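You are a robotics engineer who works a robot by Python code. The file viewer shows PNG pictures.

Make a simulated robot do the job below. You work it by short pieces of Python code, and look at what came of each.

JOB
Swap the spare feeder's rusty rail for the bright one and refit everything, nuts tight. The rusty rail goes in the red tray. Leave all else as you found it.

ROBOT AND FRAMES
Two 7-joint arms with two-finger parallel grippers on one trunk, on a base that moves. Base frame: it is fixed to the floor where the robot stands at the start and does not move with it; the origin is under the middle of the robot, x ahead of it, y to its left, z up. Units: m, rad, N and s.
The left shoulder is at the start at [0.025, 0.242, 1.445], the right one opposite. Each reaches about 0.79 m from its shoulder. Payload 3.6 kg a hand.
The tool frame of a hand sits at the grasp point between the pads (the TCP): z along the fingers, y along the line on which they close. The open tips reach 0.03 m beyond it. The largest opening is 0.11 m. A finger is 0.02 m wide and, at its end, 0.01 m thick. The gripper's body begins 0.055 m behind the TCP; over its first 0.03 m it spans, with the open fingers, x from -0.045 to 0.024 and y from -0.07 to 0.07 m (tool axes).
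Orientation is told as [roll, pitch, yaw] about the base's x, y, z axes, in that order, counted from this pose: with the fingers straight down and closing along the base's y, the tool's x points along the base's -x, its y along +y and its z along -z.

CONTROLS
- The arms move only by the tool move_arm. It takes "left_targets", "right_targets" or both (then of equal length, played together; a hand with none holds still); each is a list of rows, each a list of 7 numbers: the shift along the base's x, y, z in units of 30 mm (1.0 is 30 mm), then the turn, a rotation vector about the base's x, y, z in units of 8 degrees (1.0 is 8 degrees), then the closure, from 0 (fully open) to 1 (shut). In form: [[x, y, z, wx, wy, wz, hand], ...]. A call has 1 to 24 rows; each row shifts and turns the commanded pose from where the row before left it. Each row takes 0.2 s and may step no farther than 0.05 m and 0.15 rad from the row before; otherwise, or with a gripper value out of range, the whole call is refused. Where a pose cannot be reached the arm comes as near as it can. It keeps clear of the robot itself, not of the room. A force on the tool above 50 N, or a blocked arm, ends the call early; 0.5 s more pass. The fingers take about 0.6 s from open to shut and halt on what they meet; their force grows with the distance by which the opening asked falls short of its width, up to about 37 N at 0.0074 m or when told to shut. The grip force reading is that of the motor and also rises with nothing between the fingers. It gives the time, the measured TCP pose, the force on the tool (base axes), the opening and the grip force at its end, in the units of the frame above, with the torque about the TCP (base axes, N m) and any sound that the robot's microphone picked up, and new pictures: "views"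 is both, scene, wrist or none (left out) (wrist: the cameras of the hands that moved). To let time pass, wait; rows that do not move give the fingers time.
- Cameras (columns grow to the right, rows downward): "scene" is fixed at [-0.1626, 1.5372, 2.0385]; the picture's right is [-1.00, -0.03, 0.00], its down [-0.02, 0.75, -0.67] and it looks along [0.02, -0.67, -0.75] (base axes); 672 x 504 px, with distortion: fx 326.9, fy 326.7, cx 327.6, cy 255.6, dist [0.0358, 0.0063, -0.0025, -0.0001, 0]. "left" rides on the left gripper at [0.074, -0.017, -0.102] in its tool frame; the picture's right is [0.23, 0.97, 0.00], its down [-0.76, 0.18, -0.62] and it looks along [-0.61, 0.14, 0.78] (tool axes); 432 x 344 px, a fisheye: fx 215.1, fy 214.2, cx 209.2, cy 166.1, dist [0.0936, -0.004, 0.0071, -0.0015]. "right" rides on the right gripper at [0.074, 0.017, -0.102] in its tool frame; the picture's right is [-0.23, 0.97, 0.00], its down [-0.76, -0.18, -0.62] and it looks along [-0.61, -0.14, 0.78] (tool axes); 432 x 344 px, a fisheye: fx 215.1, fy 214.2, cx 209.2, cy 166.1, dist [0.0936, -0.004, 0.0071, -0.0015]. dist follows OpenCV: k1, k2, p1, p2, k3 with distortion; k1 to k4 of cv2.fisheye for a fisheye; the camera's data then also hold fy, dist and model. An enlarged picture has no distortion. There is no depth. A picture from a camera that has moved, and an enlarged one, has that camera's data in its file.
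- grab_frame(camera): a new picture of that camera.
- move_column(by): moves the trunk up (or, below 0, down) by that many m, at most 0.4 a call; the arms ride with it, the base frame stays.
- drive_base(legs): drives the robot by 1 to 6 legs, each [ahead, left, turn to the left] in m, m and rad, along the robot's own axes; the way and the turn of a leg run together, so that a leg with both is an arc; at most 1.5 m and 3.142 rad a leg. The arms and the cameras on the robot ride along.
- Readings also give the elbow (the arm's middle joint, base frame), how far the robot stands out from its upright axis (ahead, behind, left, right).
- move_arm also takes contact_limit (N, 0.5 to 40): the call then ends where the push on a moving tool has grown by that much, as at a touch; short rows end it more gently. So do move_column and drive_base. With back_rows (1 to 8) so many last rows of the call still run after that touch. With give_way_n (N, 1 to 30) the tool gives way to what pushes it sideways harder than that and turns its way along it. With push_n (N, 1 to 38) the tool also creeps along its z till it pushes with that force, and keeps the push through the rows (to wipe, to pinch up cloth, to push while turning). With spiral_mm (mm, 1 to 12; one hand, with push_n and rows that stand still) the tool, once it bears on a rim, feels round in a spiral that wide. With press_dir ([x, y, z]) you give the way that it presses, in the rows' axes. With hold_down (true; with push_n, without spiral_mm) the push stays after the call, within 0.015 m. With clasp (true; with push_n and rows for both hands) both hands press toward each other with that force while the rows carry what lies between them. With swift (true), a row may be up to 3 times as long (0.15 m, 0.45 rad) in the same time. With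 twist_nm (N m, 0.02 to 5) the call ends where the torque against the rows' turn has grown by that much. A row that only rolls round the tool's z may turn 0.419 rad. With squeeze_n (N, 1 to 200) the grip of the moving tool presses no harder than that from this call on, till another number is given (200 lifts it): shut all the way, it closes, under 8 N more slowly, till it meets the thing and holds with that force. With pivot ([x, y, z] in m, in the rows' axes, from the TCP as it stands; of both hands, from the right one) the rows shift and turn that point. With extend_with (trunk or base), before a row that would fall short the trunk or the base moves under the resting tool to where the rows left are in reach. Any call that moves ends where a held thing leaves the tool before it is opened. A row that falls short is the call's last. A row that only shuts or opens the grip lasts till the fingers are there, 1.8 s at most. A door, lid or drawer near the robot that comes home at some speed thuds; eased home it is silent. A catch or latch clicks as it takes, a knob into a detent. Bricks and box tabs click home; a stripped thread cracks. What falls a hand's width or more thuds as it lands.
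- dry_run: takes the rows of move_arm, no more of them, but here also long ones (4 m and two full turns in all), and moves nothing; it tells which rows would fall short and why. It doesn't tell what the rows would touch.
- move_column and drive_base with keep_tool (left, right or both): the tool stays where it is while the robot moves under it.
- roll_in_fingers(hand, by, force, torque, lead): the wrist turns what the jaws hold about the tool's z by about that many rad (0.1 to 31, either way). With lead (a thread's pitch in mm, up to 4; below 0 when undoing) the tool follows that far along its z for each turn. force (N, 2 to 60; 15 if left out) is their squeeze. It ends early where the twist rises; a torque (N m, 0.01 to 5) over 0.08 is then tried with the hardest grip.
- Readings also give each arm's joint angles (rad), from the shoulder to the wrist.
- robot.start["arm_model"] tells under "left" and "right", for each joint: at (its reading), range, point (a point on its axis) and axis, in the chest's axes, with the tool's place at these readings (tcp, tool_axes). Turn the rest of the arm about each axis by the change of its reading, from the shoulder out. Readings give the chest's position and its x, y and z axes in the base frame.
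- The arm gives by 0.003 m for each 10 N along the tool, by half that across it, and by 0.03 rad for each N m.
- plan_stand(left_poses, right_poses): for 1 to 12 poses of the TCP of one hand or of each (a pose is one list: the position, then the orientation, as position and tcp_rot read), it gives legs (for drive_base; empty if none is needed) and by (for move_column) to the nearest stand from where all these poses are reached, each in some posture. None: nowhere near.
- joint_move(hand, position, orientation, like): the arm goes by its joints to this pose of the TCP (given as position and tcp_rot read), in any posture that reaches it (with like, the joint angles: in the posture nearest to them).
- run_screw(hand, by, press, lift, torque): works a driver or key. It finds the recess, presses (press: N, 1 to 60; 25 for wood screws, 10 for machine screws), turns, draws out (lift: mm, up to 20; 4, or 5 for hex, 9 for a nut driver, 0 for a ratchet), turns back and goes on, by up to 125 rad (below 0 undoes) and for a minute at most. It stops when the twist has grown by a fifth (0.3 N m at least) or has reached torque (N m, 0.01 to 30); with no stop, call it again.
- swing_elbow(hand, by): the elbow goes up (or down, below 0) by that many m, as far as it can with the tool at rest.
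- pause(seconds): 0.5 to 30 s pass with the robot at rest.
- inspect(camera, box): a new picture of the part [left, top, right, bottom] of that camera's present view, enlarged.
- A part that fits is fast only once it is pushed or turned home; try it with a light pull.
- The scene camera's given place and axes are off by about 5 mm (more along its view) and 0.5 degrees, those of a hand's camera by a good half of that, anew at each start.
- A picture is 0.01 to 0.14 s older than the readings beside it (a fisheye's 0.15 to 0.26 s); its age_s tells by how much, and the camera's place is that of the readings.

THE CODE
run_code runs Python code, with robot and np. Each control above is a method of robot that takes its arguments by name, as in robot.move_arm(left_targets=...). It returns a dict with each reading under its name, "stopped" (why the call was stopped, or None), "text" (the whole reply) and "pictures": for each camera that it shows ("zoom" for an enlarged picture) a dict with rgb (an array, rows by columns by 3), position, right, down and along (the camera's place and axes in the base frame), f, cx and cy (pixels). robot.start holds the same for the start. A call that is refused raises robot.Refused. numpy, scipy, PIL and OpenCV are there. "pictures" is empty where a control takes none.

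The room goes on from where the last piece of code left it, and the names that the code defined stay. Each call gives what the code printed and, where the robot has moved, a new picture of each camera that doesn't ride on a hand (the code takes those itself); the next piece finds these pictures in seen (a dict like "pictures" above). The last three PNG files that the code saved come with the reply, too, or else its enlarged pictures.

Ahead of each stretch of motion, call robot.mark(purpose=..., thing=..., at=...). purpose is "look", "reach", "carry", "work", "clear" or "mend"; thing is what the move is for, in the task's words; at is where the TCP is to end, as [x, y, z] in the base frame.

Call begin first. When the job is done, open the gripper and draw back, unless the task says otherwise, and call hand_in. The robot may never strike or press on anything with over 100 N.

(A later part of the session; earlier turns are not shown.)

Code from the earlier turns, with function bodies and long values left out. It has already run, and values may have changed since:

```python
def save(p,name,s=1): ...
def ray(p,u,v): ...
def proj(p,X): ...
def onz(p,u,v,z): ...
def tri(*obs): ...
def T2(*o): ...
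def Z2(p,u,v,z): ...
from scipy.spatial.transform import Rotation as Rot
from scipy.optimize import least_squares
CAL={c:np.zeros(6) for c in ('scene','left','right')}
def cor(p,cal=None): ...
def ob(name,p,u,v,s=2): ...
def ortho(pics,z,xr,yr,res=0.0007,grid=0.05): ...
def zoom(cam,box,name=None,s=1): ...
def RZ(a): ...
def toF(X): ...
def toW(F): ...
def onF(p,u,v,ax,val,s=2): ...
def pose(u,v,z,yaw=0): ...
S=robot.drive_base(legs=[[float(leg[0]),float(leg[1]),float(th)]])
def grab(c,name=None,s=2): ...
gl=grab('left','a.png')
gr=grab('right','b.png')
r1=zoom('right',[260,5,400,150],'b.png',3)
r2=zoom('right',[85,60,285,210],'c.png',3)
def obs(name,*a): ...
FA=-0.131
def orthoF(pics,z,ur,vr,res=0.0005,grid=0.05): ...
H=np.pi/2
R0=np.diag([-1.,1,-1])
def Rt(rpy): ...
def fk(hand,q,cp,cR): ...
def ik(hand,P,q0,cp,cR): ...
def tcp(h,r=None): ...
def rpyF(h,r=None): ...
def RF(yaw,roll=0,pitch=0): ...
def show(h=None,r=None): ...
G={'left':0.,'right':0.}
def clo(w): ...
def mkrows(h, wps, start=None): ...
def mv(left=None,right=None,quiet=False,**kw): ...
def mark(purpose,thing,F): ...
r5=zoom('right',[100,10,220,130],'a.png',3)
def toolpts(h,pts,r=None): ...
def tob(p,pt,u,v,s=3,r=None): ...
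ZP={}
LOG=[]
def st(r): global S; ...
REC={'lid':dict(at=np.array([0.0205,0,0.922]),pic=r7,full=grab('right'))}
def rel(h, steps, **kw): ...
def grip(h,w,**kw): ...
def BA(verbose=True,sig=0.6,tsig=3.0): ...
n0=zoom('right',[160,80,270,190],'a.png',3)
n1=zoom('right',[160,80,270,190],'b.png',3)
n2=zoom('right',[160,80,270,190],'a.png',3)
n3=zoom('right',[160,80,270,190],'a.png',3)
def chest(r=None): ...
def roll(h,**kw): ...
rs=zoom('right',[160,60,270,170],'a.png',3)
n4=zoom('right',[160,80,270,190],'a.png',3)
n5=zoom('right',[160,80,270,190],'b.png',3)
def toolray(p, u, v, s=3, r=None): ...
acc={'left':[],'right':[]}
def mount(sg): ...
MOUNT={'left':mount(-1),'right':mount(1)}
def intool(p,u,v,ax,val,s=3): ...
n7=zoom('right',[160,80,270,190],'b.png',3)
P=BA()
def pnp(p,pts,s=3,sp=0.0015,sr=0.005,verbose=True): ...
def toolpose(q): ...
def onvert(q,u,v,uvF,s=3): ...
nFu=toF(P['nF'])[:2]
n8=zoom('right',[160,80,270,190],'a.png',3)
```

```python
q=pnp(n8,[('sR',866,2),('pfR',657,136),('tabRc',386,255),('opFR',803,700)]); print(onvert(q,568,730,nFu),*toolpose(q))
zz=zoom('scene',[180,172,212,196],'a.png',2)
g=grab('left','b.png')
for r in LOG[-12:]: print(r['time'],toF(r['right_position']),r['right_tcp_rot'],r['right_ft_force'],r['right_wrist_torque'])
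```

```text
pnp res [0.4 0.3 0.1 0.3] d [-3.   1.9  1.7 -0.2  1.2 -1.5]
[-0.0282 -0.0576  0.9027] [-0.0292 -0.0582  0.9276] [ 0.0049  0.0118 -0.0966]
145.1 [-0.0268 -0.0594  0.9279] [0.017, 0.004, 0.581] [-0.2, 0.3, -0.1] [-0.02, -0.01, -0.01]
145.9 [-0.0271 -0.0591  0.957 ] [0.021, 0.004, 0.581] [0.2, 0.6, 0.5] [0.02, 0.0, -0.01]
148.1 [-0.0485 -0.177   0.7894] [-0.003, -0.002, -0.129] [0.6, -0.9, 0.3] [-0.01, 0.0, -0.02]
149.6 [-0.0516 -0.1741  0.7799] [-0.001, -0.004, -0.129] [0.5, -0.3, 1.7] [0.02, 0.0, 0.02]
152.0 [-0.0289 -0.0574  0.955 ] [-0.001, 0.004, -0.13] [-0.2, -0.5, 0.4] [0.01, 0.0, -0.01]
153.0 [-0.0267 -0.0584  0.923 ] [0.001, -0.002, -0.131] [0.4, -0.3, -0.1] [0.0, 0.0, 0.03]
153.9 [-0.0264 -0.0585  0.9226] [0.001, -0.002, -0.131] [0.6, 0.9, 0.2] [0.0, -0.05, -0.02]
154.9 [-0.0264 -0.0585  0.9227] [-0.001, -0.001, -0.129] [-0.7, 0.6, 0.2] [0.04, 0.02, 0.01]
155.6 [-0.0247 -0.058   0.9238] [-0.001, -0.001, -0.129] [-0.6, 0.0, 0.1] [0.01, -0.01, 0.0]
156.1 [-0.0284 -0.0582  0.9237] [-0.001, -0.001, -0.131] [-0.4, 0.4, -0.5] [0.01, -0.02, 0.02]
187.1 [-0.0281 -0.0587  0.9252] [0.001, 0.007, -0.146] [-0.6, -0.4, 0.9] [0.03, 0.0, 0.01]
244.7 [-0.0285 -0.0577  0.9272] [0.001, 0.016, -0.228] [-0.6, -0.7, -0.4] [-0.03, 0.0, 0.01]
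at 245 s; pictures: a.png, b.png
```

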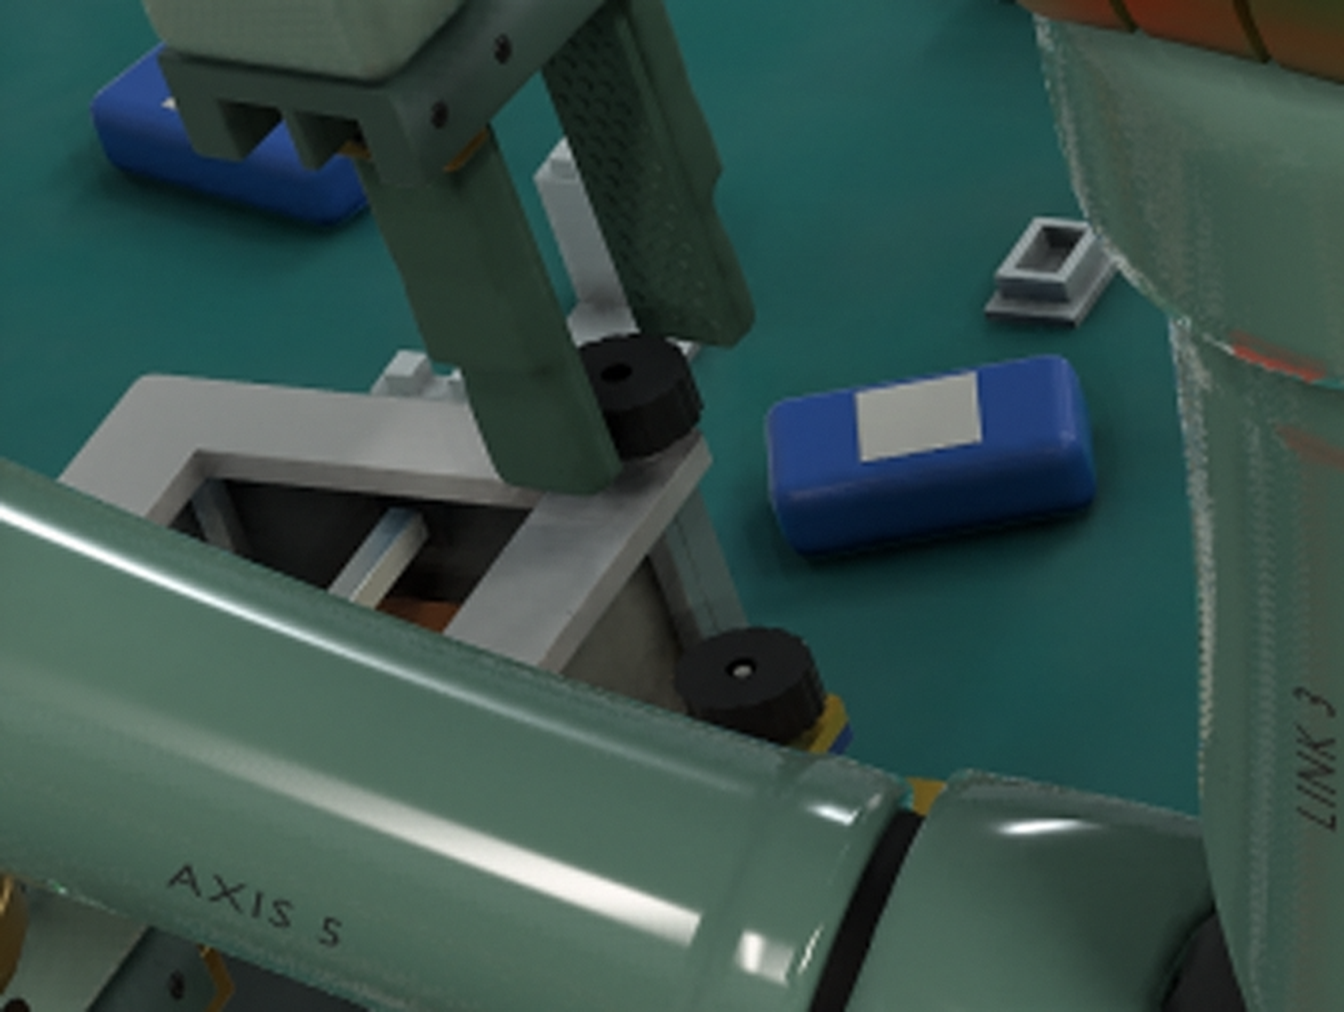

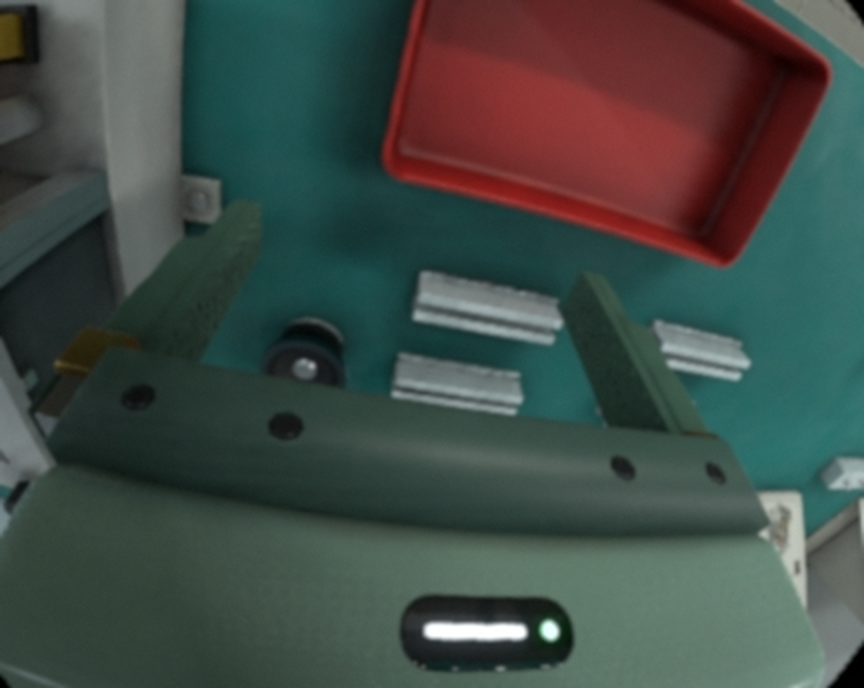

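```python
def rows_raw(h,rows,**kw):
    # rows: (du,dv,dz,wx,wy,wz,closure) in the feeder's axes, m and rad
    q=kw.pop('quiet',False)
    rr=[[float(x) for x in np.r_[RZ(FA)@np.array(r[:3],float)/0.03,RZ(FA)@np.array(r[3:6],float)/np.radians(8),r[6]]] for r in rows]
    st(robot.move_arm(**{h+'_targets':rr},**kw)); G[h]=rr[-1][6]
    if not q: show(h)
    return S
def still(h,n=2): return [(0,0,0,0,0,0,G[h])]*n
o=clo(0.034)
rows_raw('right',[(0.0012,0.0006,-0.0055,-0.003,-0.012,0,o)]+[(0,0,0,0,0,-0.39,o)]*8+[(0,0,0,0,0,0,o)]*2)
n9=zoom('right',[160,80,270,190],'a.png',3)
```

```text
right F [-0.0266 -0.0555  0.9219] rot [-0.004 -0.003  3.061] w 0.0337 g 0.1 f [-0.3 -0.   0.6] tq [-0.03, -0.02, 0.01] q [ 1.54  0.29 -1.82  1.76 -2.22  1.57  1.13]
  | right joints allow a turn about the tool's z of: [2.269, -4.189]
at 247 s; pictures: scene, a.png
```

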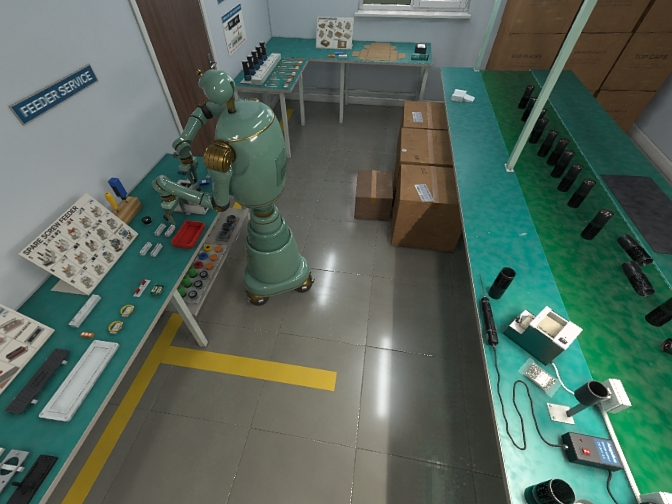

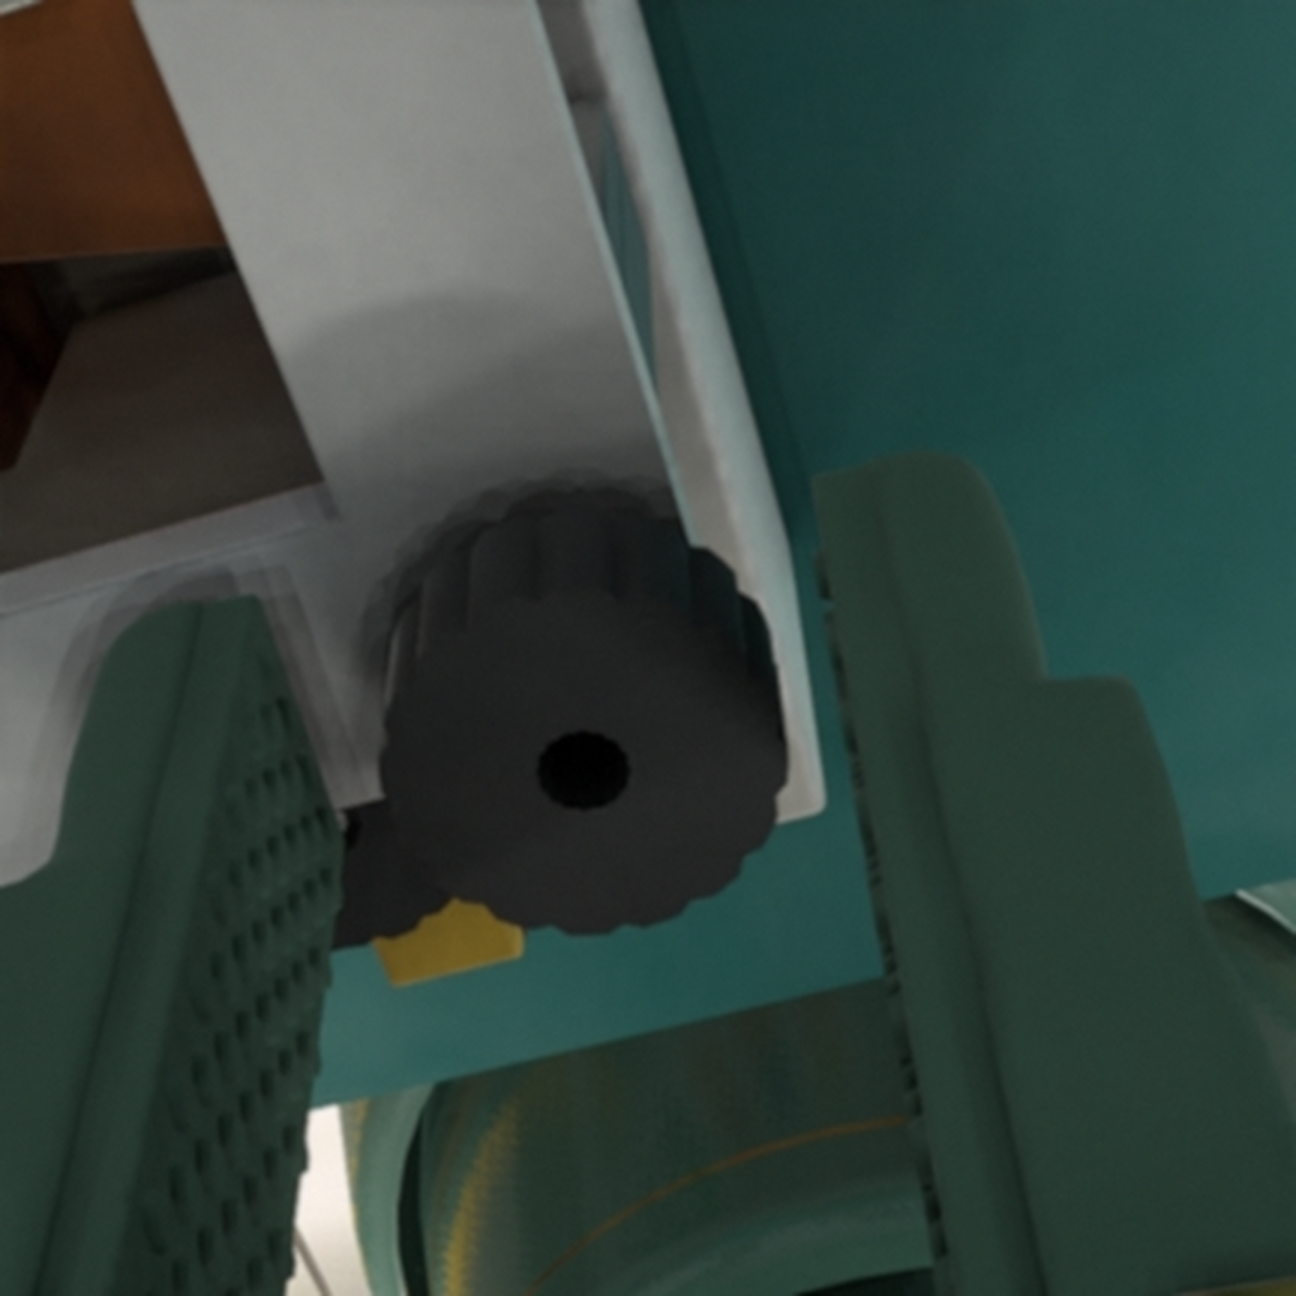

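```python
rows_raw('right',[(0,-0.001,0,0,0,0,clo(0.034)),(0,0,0,0,0,0,1)],squeeze_n=20)
rows_raw('right',[(0,0,0.0012,0,0,0,1)]+[(0,0,0.0001,0,0,0.39,1)]*8+[(0,0,0,0,0,0,1)]*3)
n10=zoom('right',[160,80,270,190],'a.png',3)
```

```text
right F [-0.0273 -0.0565  0.923 ] rot [-0.003 -0.004  3.065] w 0.0237 g 16.7 f [-1.3 -1.2  2.2] tq [-0.01, 0.0, -0.01] q [ 1.54  0.29 -1.82  1.76 -2.22  1.57  1.12]
  | right joints allow a turn about the tool's z of: [2.269, -4.189]
right F [-0.027  -0.0565  0.9234] rot [ 0.005  0.005 -0.099] w 0.0236 g 17.6 f [-2.1 -0.2 -1.5] tq [0.07, 0.01, 0.03] q [ 1.81  0.18 -2.14  1.76 -1.85  1.18 -1.84]
  | right joints allow a turn about the tool's z of: [5.411, -1.222]
at 251 s; pictures: scene, a.png
```

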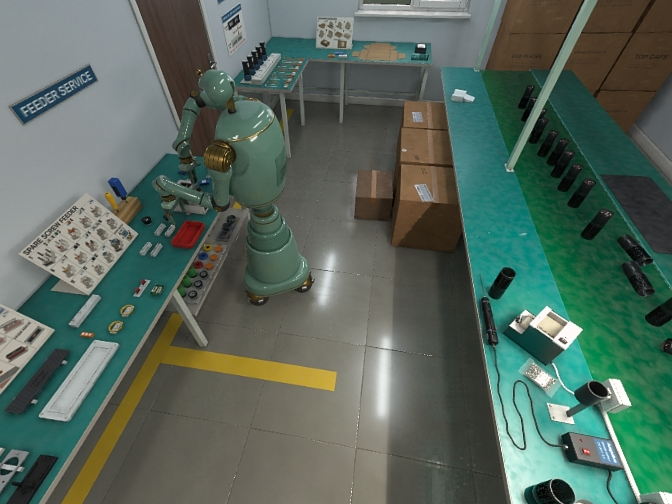

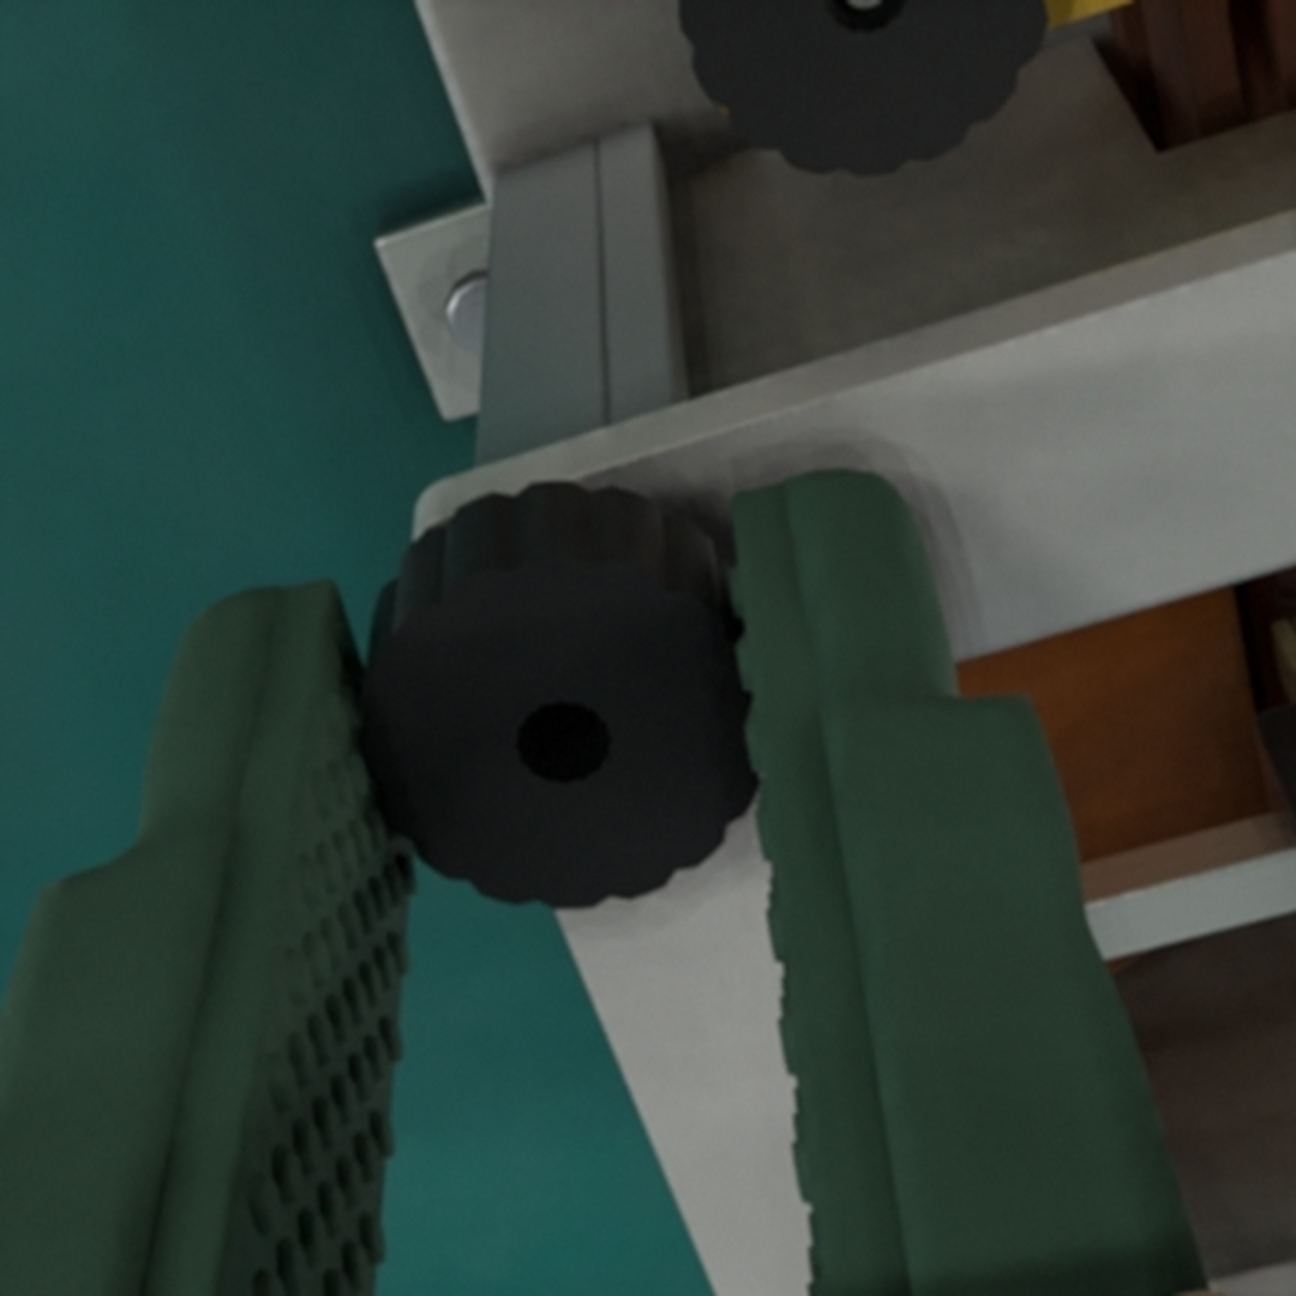

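```python
q=pnp(n10,[('sR',863,-6),('pfR',652,124),('tabRc',375,241)]); print(onvert(q,563,741,nFu),*toolpose(q))
rows_raw('right',[(-0.0005,0,0.002,0,0,0,1)]+[(0,0,0.003,0,0,0,1)]*3,contact_limit=7)
n11=zoom('right',[160,80,270,190],'a.png',3)
```

```text
pnp res [0.5 0.7 0.3] d [-5.1  0.8 -1.8  0.1 -1.  -1.1]
[-0.0281 -0.0571  0.9018] [-0.0279 -0.0578  0.9232] [ 0.0019  0.0002 -0.0954]
right F [-0.0266 -0.0566  0.9225] rot [ 0.004  0.005 -0.099] w 0.0236 g 17.9 f [0.4 0.3 0.1] tq [0.0, -0.02, -0.03] q [ 1.81  0.18 -2.14  1.76 -1.85  1.18 -1.84]
STOPPED stopped in row 3 (right hand): the force on the tool changed by as much as was asked; the commanded pose now lies on the row's line, as far along as the tool got
  | right joints allow a turn about the tool's z of: [5.411, -1.222]
  | stopped in row 3 (right hand): the force on the tool changed by as much as was asked; the commanded pose now lies on the row's line, as far along as the tool got
at 252 s; pictures: scene, a.png
```

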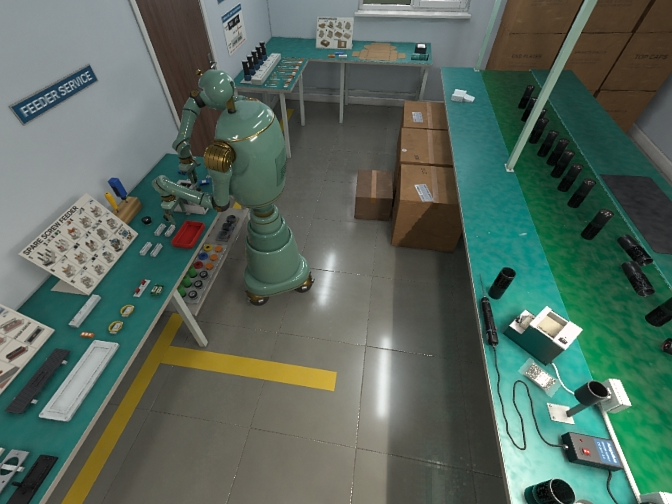

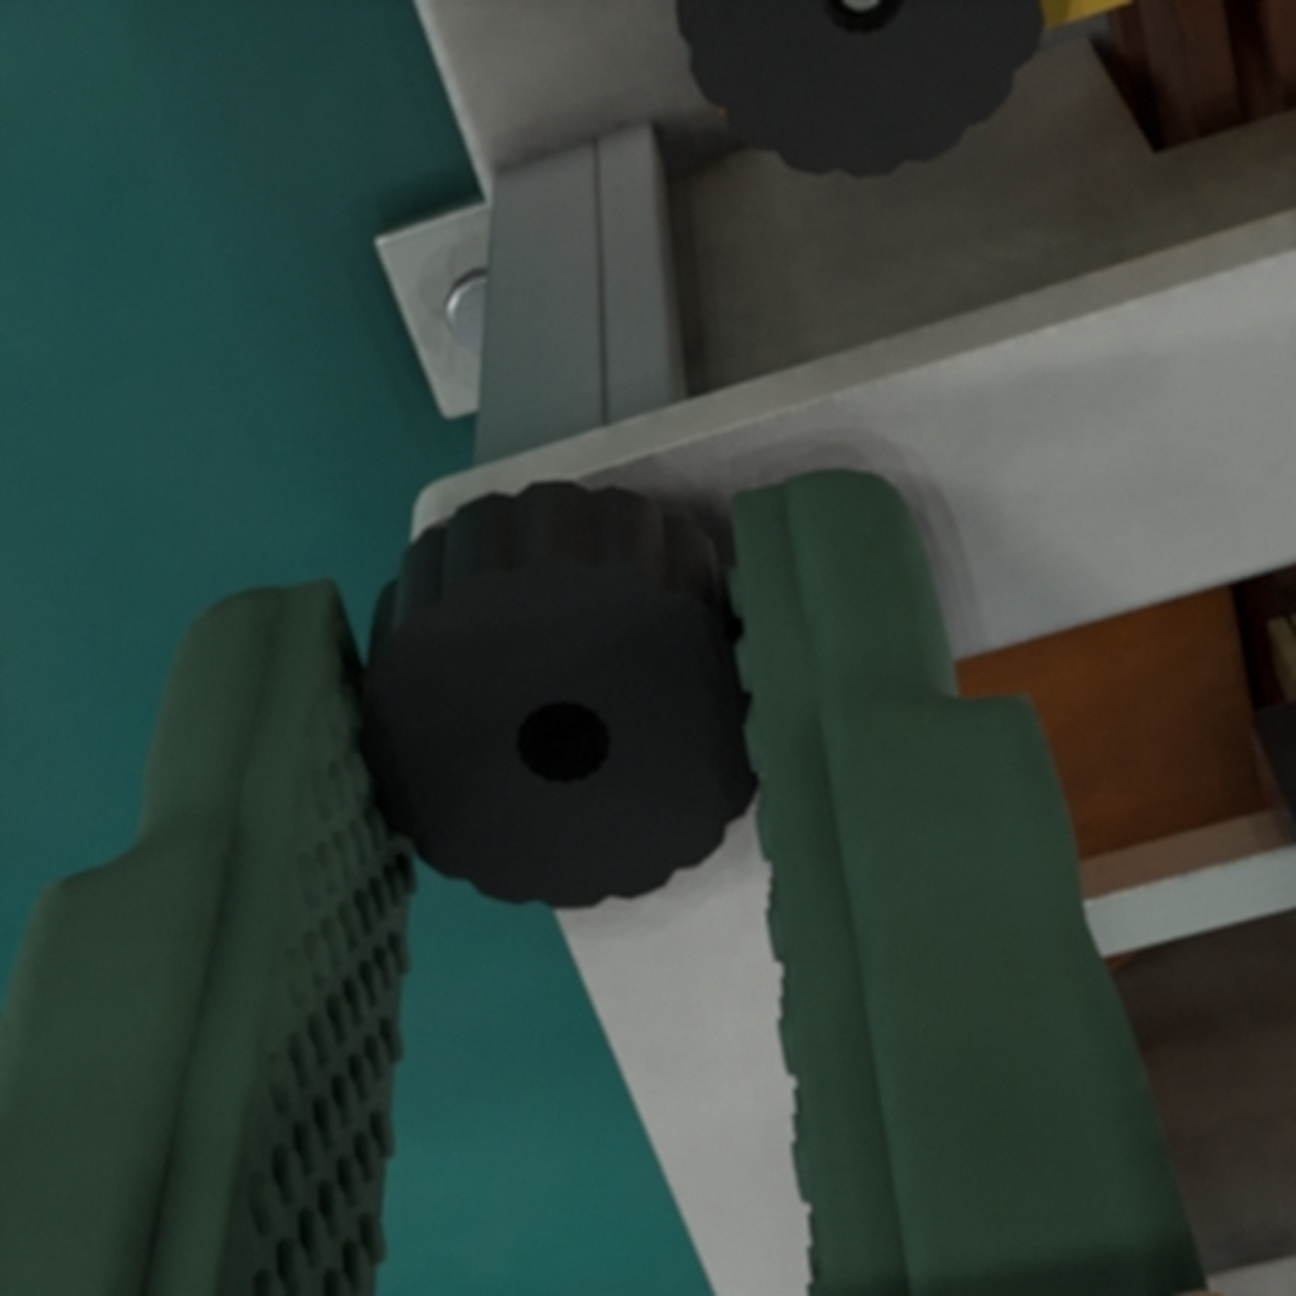

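```python
rows_raw('right',[(0,0,0.0025,0,0,0,1)]+[(0,0,0.0001,0,0,0.25,1)]*4+[(0,0,0,0,0,0,1)]*3)
n12=zoom('right',[160,80,270,190],'a.png',3)
```

```text
right F [-0.0274 -0.058   0.9261] rot [-0.002  0.     0.901] w 0.0236 g 18.3 f [-0.3  0.6  0.6] tq [0.02, 0.02, 0.01] q [ 1.87  0.14 -2.2   1.77 -1.78  1.11 -2.81]
  | right joints allow a turn about the tool's z of: [6.283, -0.175]
at 253 s; pictures: scene, a.png
```

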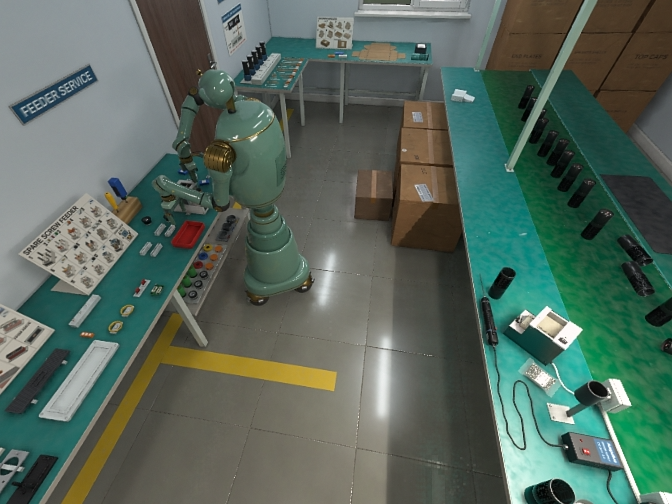

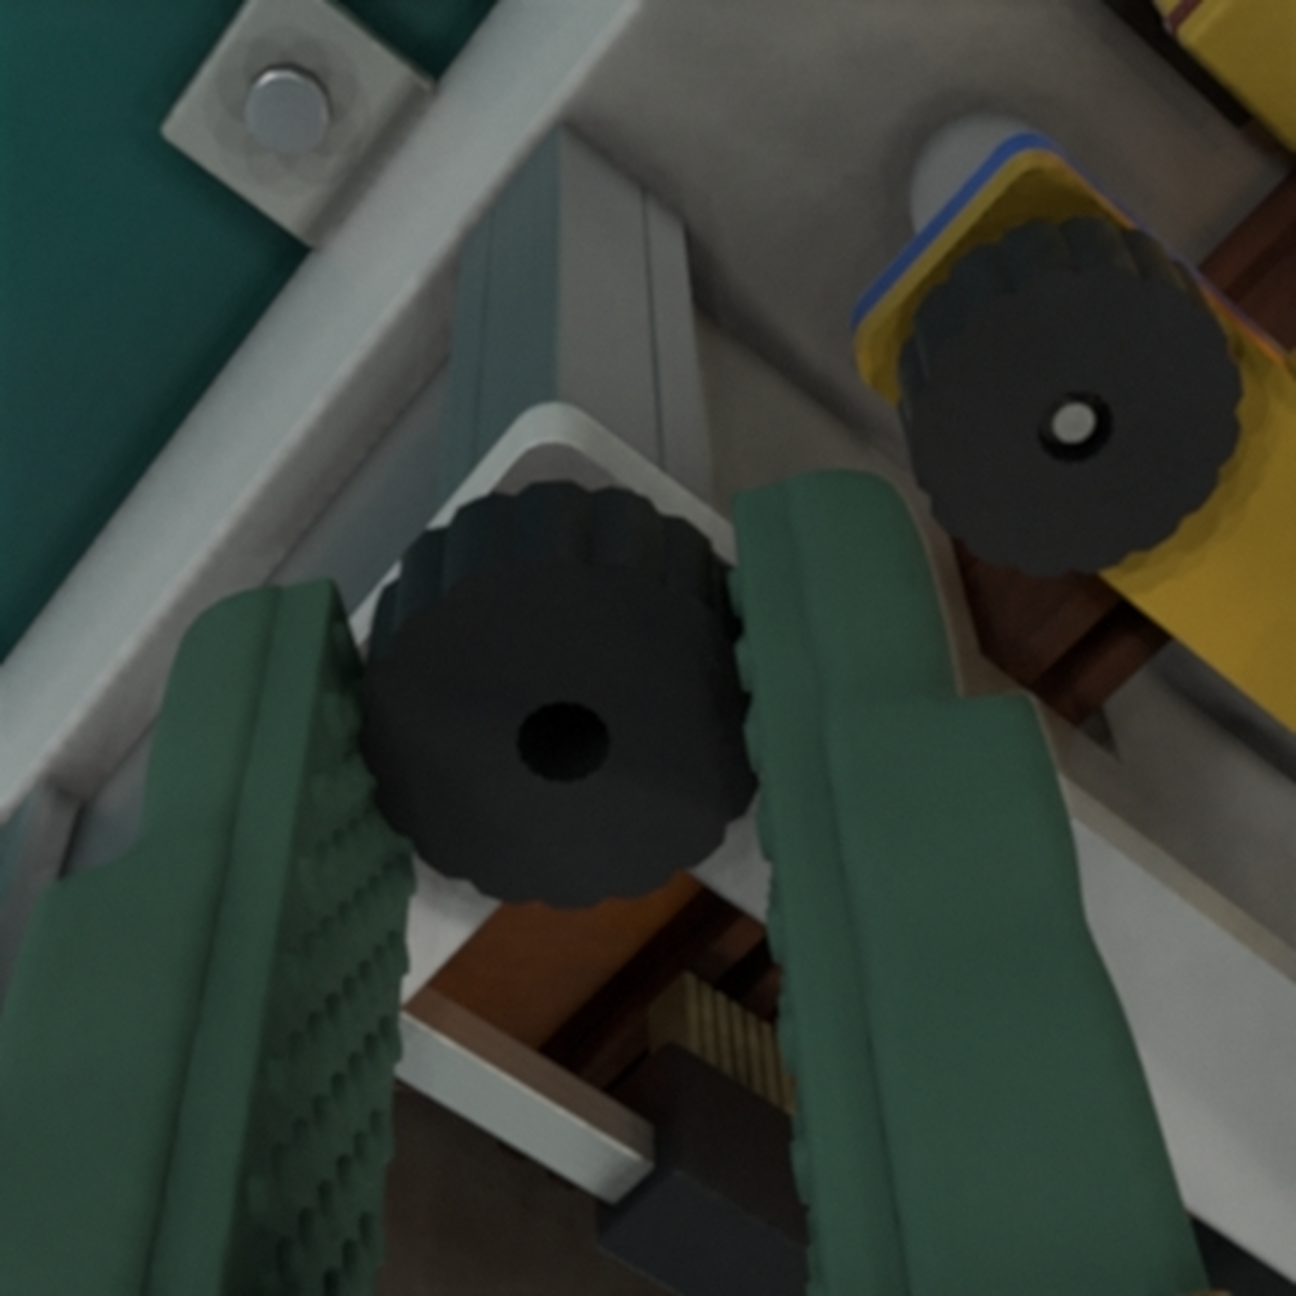

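```python
mark('carry','front top nut',[-0.05,-0.175,0.784])
rows_raw('right',[(0,0,0.004,0,0,0,1)]*2,contact_limit=7)
if not S['stopped']:
    rows_raw('right',[(0,0,0.02,0,0,0,1)]+still('right',1),quiet=True)
    rs2=zoom('right',[150,40,290,180],'a.png',3)
    mv(right=[(-0.04,-0.13,0.95,0.45),(-0.05,-0.175,0.87,0.0),(-0.05,-0.175,0.792,0.0,None,0.027)])
    rel('right',[(0,0,-0.012,0,None,4)],contact_limit=3)
    n13=zoom('right',[160,80,270,190],'b.png',3)
```

```text
right F [-0.028  -0.0559  0.9345] rot [-0.002 -0.001  0.899] w 0.0236 g 18.4 f [ 0.7  0.1 -0.4] tq [0.04, -0.03, -0.01] q [ 1.88  0.14 -2.19  1.78 -1.77  1.12 -2.82]
  | right joints allow a turn about the tool's z of: [6.283, -0.175]
right F [-0.0485 -0.1757  0.791 ] rot [-0.001  0.004  0.002] w 0.0236 g 18.0 f [ 0.2 -0.5  0. ] tq [0.01, 0.01, 0.01] q [ 1.51  0.45 -2.26  1.76 -2.2   1.03 -1.93]
  | right joints allow a turn about the tool's z of: [5.585, -1.222]
right F [-0.0514 -0.175   0.7845] rot [-0.001  0.004  0.002] w 0.0236 g 18.4 f [-0.3  0.3  1.8] tq [0.02, 0.01, -0.02] q [ 1.5   0.44 -2.26  1.74 -2.21  1.02 -1.92]
STOPPED stopped in row 4 (right hand): the force on the tool changed by as much as was asked; the commanded pose now lies on the row's line, as far along as the tool got
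  | right joints allow a turn about the tool's z of: [5.585, -1.222]
  | stopped in row 4 (right hand): the force on the tool changed by as much as was asked; the commanded pose now lies on the row's line, as far along as the tool got
at 259 s; pictures: scene, a.png, b.png
```

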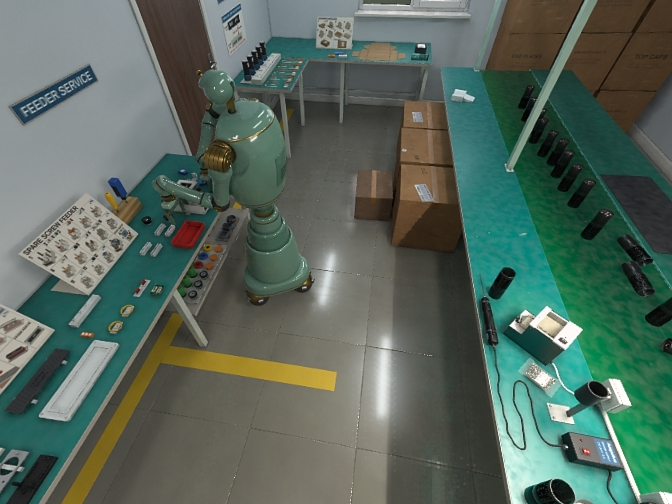

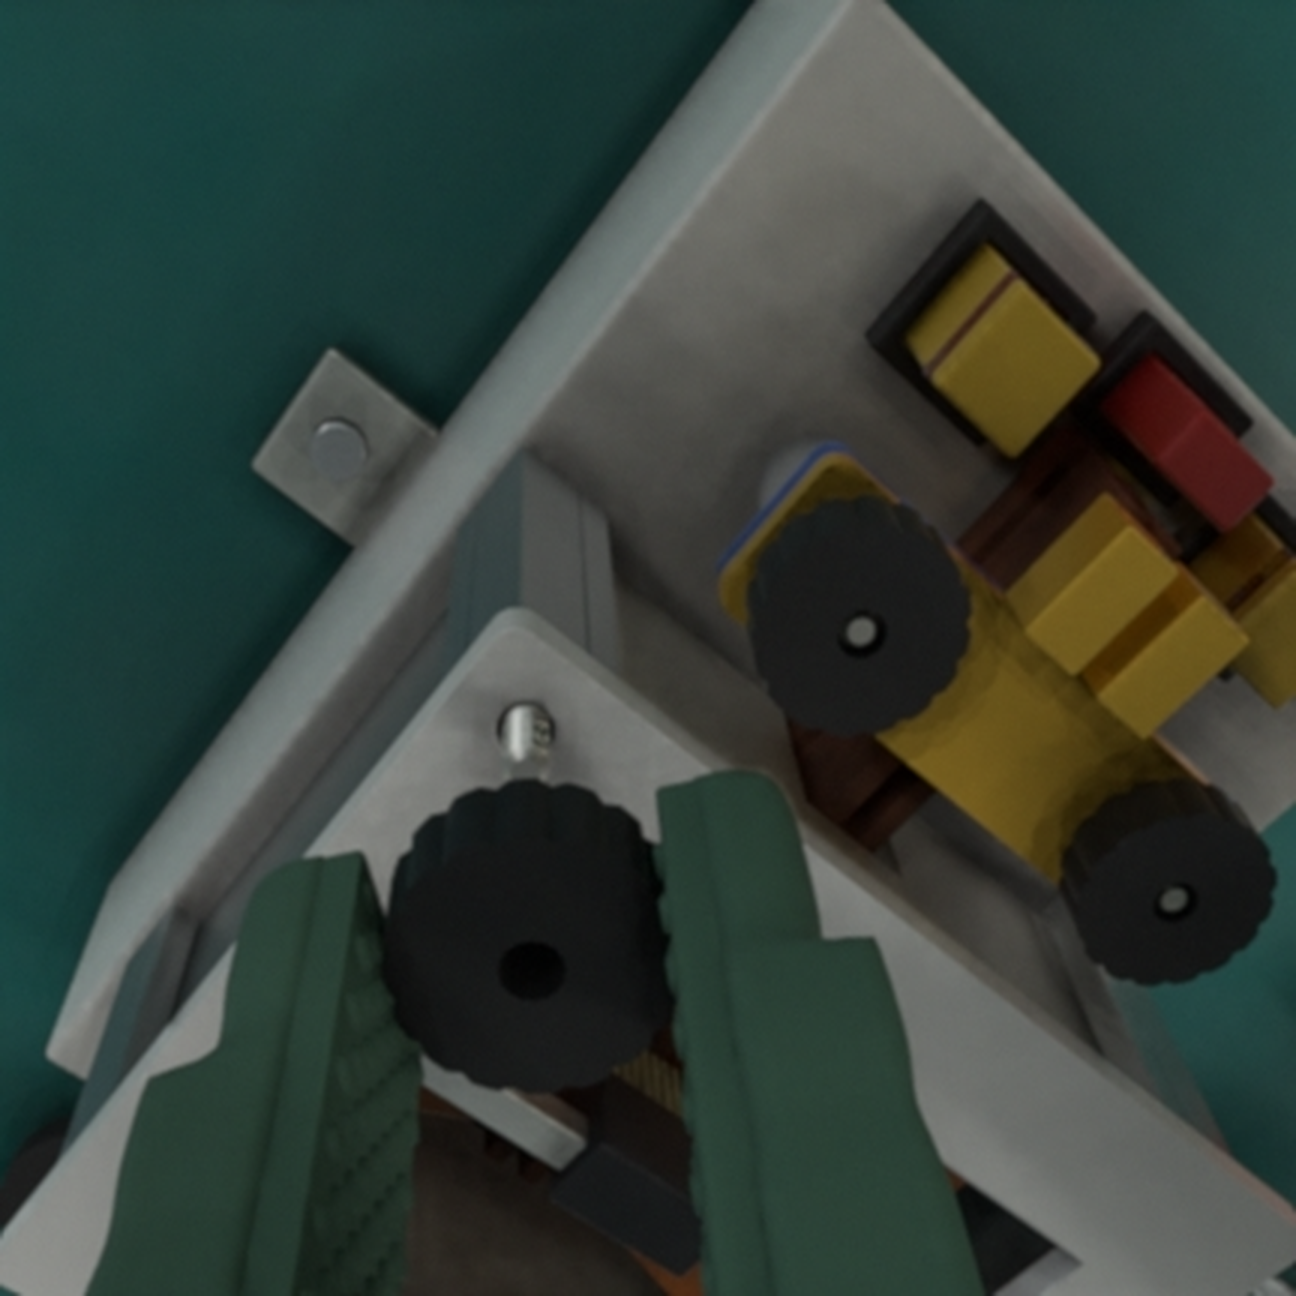

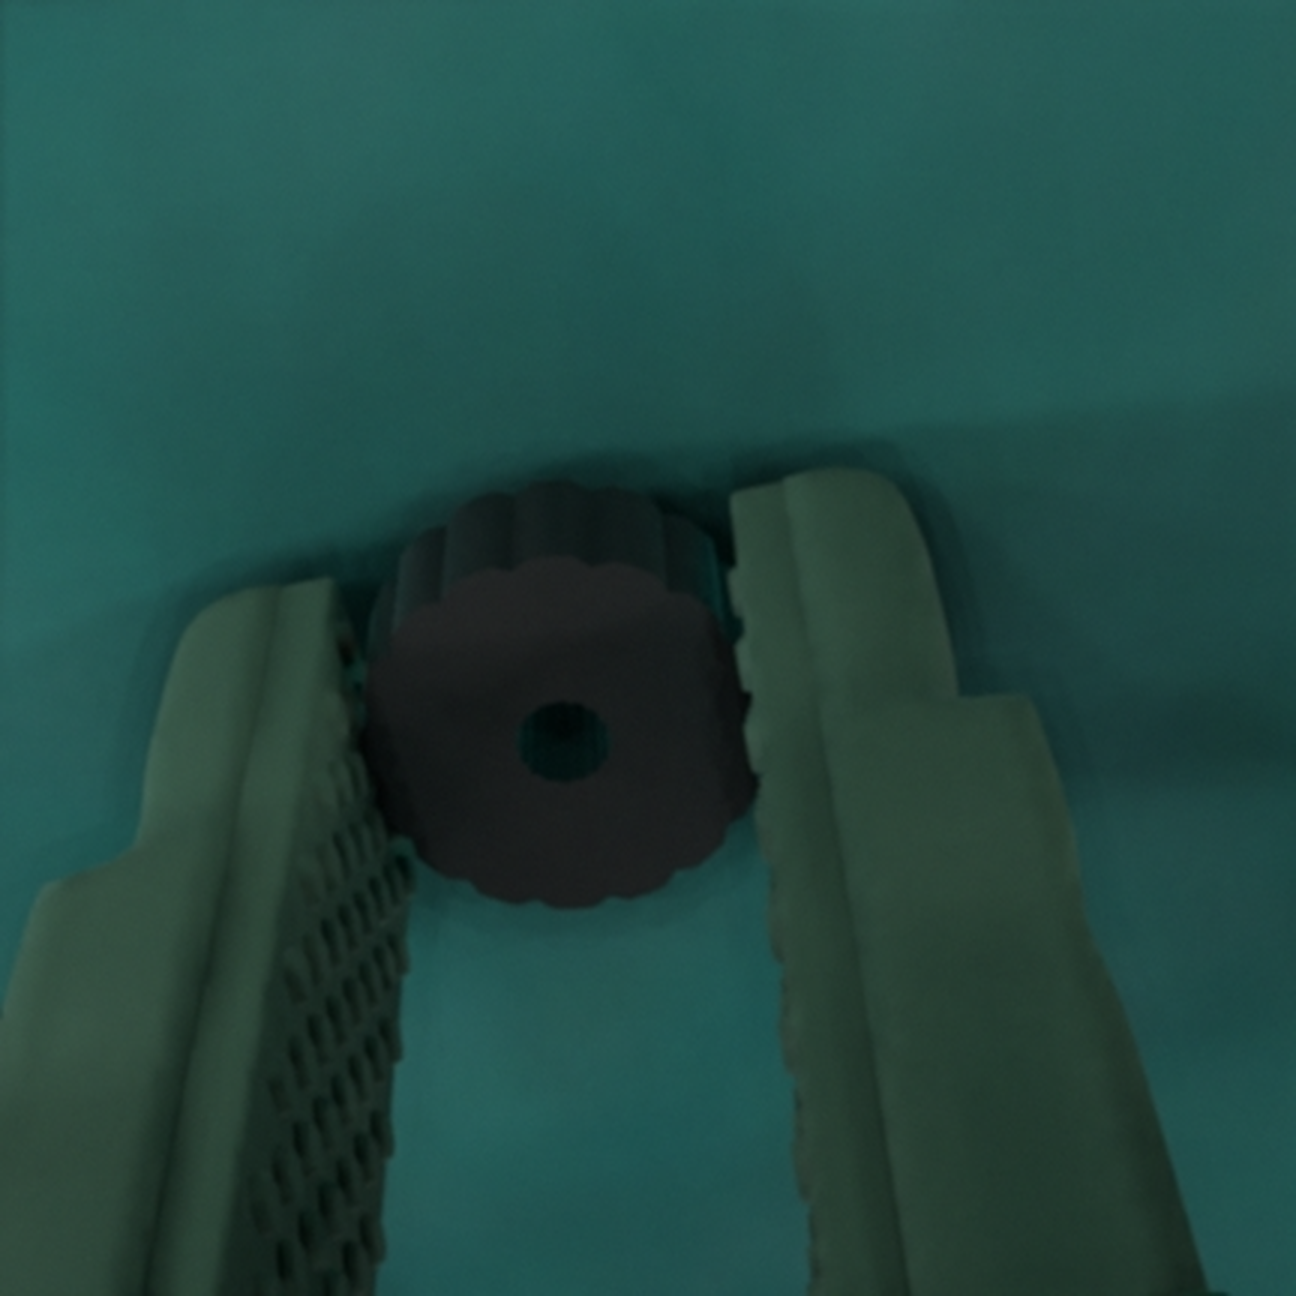

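```python
REC['nF']=dict(park=np.array([-0.05,-0.175,0.7845]),pic=n13)
mark('clear','front top nut',[-0.05,-0.2,0.93])
grip('right',0.036)
REC['nF']['parkpic']=zoom('right',[160,80,270,190])
mv(right=[(-0.05,-0.175,0.83,None,None,0.025),(-0.05,-0.21,0.95,None)])
for wl in [[(0.04,0.22,0.87,-0.2,0.08),(0.06,0.22,0.96,-0.8,0.06),(0.0673,0.0578,0.955,-H,0.042,0.03)],
           [(0.0,0.26,0.86,0,0.08),(0.04,0.26,0.96,-0.8,0.06),(0.0673,0.0578,0.955,-H,0.042,0.03)],
           [(0.06,0.19,0.86,0,0.06),(0.08,0.17,0.95,-0.8,0.05),(0.0673,0.0578,0.955,-H,0.042,0.03)]]:
    rows,_=mkrows('left',wl); print(len(rows),robot.dry_run(left_targets=rows)['text'])
```

```text
right F [-0.0509 -0.1751  0.784 ] rot [-0.001  0.006  0.002] w 0.0355 g 0.1 f [ 0.3 -0.6  0.1] tq [-0.01, 0.01, 0.01] q [ 1.49  0.44 -2.26  1.74 -2.21  1.01 -1.93]
  | right joints allow a turn about the tool's z of: [5.585, -1.222]
right F [-0.0504 -0.212   0.9494] rot [0.    0.004 0.   ] w 0.0355 g 0.2 f [ 0.2 -0.7 -0.5] tq [-0.03, 0.01, 0.01] q [ 1.93  0.69 -2.22  2.12 -2.    1.24 -2.1 ]
  | right joints allow a turn about the tool's z of: [5.76, -0.873]
13 left hand would fall short: row 5, 6, 7, 8, 9, 10, 11, 12, 13 (row 5: the arm would meet the robot's body; short by 0.006 m and 0.035 rad; another posture of the arm reaches the last pose; with extend_with the robot looks for a place from which the rows are in reach)
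15 left hand would fall short: row 5, 6, 7, 8, 9, 10, 11, 12, 13, 14, 15 (row 5: the arm would meet the robot's body; short by 0.016 m and 0.122 rad; another posture of the arm reaches the last pose; with extend_with the robot looks for a place from which the rows are in reach)
15 left hand would fall short: row 9, 10, 11, 12, 13, 14, 15 (row 9: the arm would meet the robot's body; short by 0.016 m and 0.14 rad; another posture of the arm reaches the last pose; with extend_with the robot looks for a place from which the rows are in reach)
at 261 s; pictures: scene, 149_zoom.png
```

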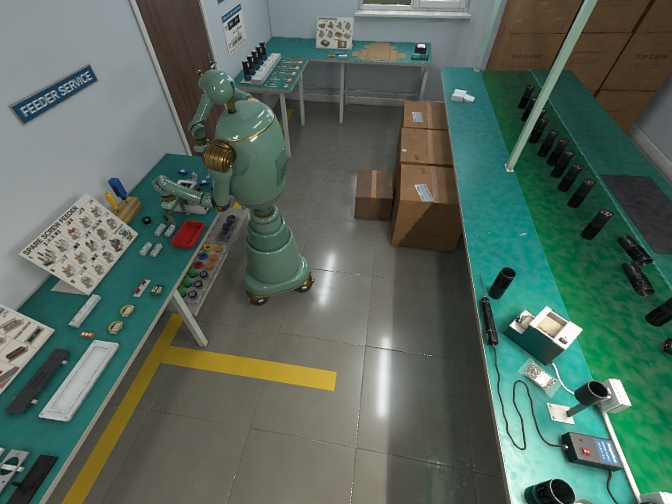

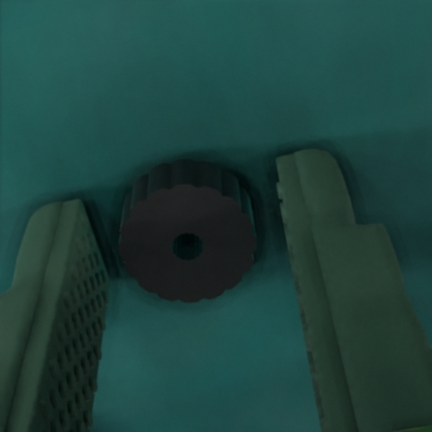

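```python
cp,cR=chest()
q0=np.array(S['left_joint angles'])
qa,e=ik('left',np.array(pose(0.05,0.2,0.90,-0.3)),q0,cp,cR); print(np.round(qa,2),e)
tgtF=(0.0673,0.0578,0.965)
qL,e=ik('left',np.array(pose(*tgtF,-H)),np.array([1.4,0.2,-1.55,1.45,2.2,-1.9,0.5]),cp,cR); print(np.round(qL,2),e)
for t in np.linspace(0,1,11):
    p,R,pts=fk('left',qa+(qL-qa)*t,cp,cR); print(round(t,1),'tip',np.round(toF(p+R@[0,0,.03]),3),'z',np.round(R[:,2]@RZ(FA),2),'elbow',np.round(toF(pts[3]),2))
rows,_=mkrows('left',[(0.05,0.2,0.90,-0.3,0.042,0.03)]); print(robot.dry_run(left_targets=rows)['text'])
```

```text
[ 0.58 -0.27  0.24  1.66  0.86 -2.81  0.67] 0.0014737819861492649
[ 1.42  0.39 -1.47  1.52  1.94 -1.9   0.16] 0.00032707757680006317
0.0 tip [0.05 0.2  0.87] z [ 0.  0. -1.] elbow [-0.21  0.14  0.98]
0.1 tip [0.101 0.16  0.919] z [ 0.17 -0.04 -0.99] elbow [-0.19  0.15  0.99]
0.2 tip [0.131 0.117 0.963] z [ 0.28 -0.08 -0.96] elbow [-0.17  0.17  1.01]
0.3 tip [0.144 0.074 0.997] z [ 0.35 -0.13 -0.93] elbow [-0.15  0.18  1.02]
0.4 tip [0.145 0.036 1.016] z [ 0.37 -0.17 -0.91] elbow [-0.13  0.2   1.04]
0.5 tip [0.136 0.008 1.021] z [ 0.35 -0.19 -0.92] elbow [-0.12  0.21  1.06]
0.6 tip [ 0.122 -0.008  1.014] z [ 0.31 -0.18 -0.93] elbow [-0.1   0.23  1.08]
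0.7 tip [ 0.107 -0.01   0.998] z [ 0.25 -0.15 -0.96] elbow [-0.09  0.25  1.1 ]
0.8 tip [0.093 0.001 0.977] z [ 0.17 -0.11 -0.98] elbow [-0.09  0.27  1.12]
0.9 tip [0.08  0.025 0.955] z [ 0.09 -0.05 -0.99] elbow [-0.08  0.29  1.14]
1.0 tip [0.067 0.058 0.935] z [ 0.  0. -1.] elbow [-0.08  0.3   1.16]
left hand would fall short: row 1, 2, 3 (row 1: the arm would meet the robot's body; short by 0.028 m and 0.087 rad; another posture of the arm reaches the last pose; with extend_with the robot looks for a place from which the rows are in reach)
at 261 s; pictures: scene
```

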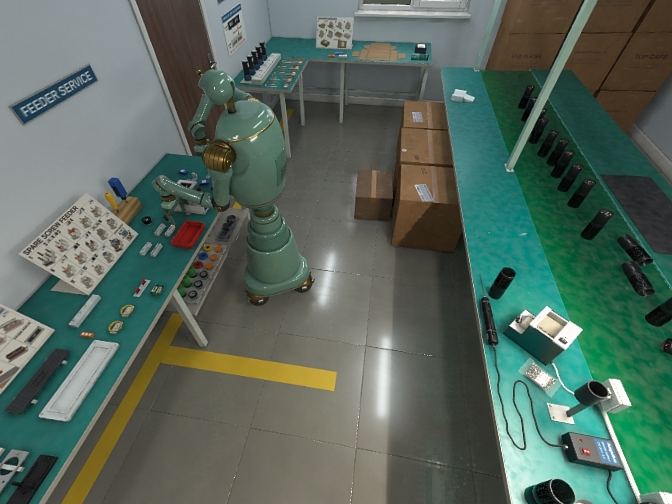

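```python
for tgtF,yw,like in [((0.02,0.21,0.93),-0.6,[0.8,0.5,-0.7,1.8,1.9,-2.6,1.0]),((0.03,0.2,0.95),-0.8,[0.9,0.6,-0.9,1.8,1.9,-2.4,0.8])]:
    qL,e=ik('left',np.array(pose(*tgtF,yw)),np.array(like),cp,cR); print(np.round(qL,2),e)
    for t in np.linspace(0,1,6):
        p,R,pts=fk('left',q0+(qL-q0)*t,cp,cR); print(round(t,1),'tip',np.round(toF(p+R@[0,0,.03]),3),'right finger',np.round(toF(p+R@[0,-.066,.03]),3),'elbow',np.round(toF(pts[3]),2))
```

```text
[ 0.71  0.61 -0.63  1.84  1.87 -2.52  1.13] 0.00011384718747999367
0.0 tip [-0.023  0.185  0.823] right finger [-0.024  0.119  0.824] elbow [-0.29  0.16  0.94]
0.2 tip [0.016 0.179 0.853] right finger [0.006 0.114 0.854] elbow [-0.26  0.21  0.95]
0.4 tip [0.038 0.175 0.877] right finger [0.018 0.112 0.876] elbow [-0.24  0.25  0.96]
0.6 tip [0.043 0.176 0.891] right finger [0.015 0.117 0.89 ] elbow [-0.22  0.29  0.98]
0.8 tip [0.037 0.188 0.898] right finger [0.003 0.131 0.896] elbow [-0.21  0.34  1.  ]
1.0 tip [0.02 0.21 0.9 ] right finger [-0.017  0.156  0.9  ] elbow [-0.2   0.38  1.03]
[ 0.91  0.69 -0.84  1.82  1.91 -2.35  0.91] 7.839705973184367e-05
0.0 tip [-0.023  0.185  0.823] right finger [-0.024  0.119  0.824] elbow [-0.29  0.16  0.94]
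0.2 tip [0.031 0.167 0.867] right finger [0.016 0.103 0.867] elbow [-0.25  0.21  0.95]
0.4 tip [0.056 0.153 0.899] right finger [0.028 0.093 0.897] elbow [-0.22  0.26  0.97]
0.6 tip [0.061 0.151 0.915] right finger [0.023 0.098 0.912] elbow [-0.19  0.3   1.  ]
0.8 tip [0.051 0.167 0.92 ] right finger [0.006 0.119 0.917] elbow [-0.18  0.35  1.03]
1.0 tip [0.03 0.2  0.92] right finger [-0.017  0.154  0.92 ] elbow [-0.18  0.39  1.07]
at 261 s; pictures: none, as the robot has not moved
```

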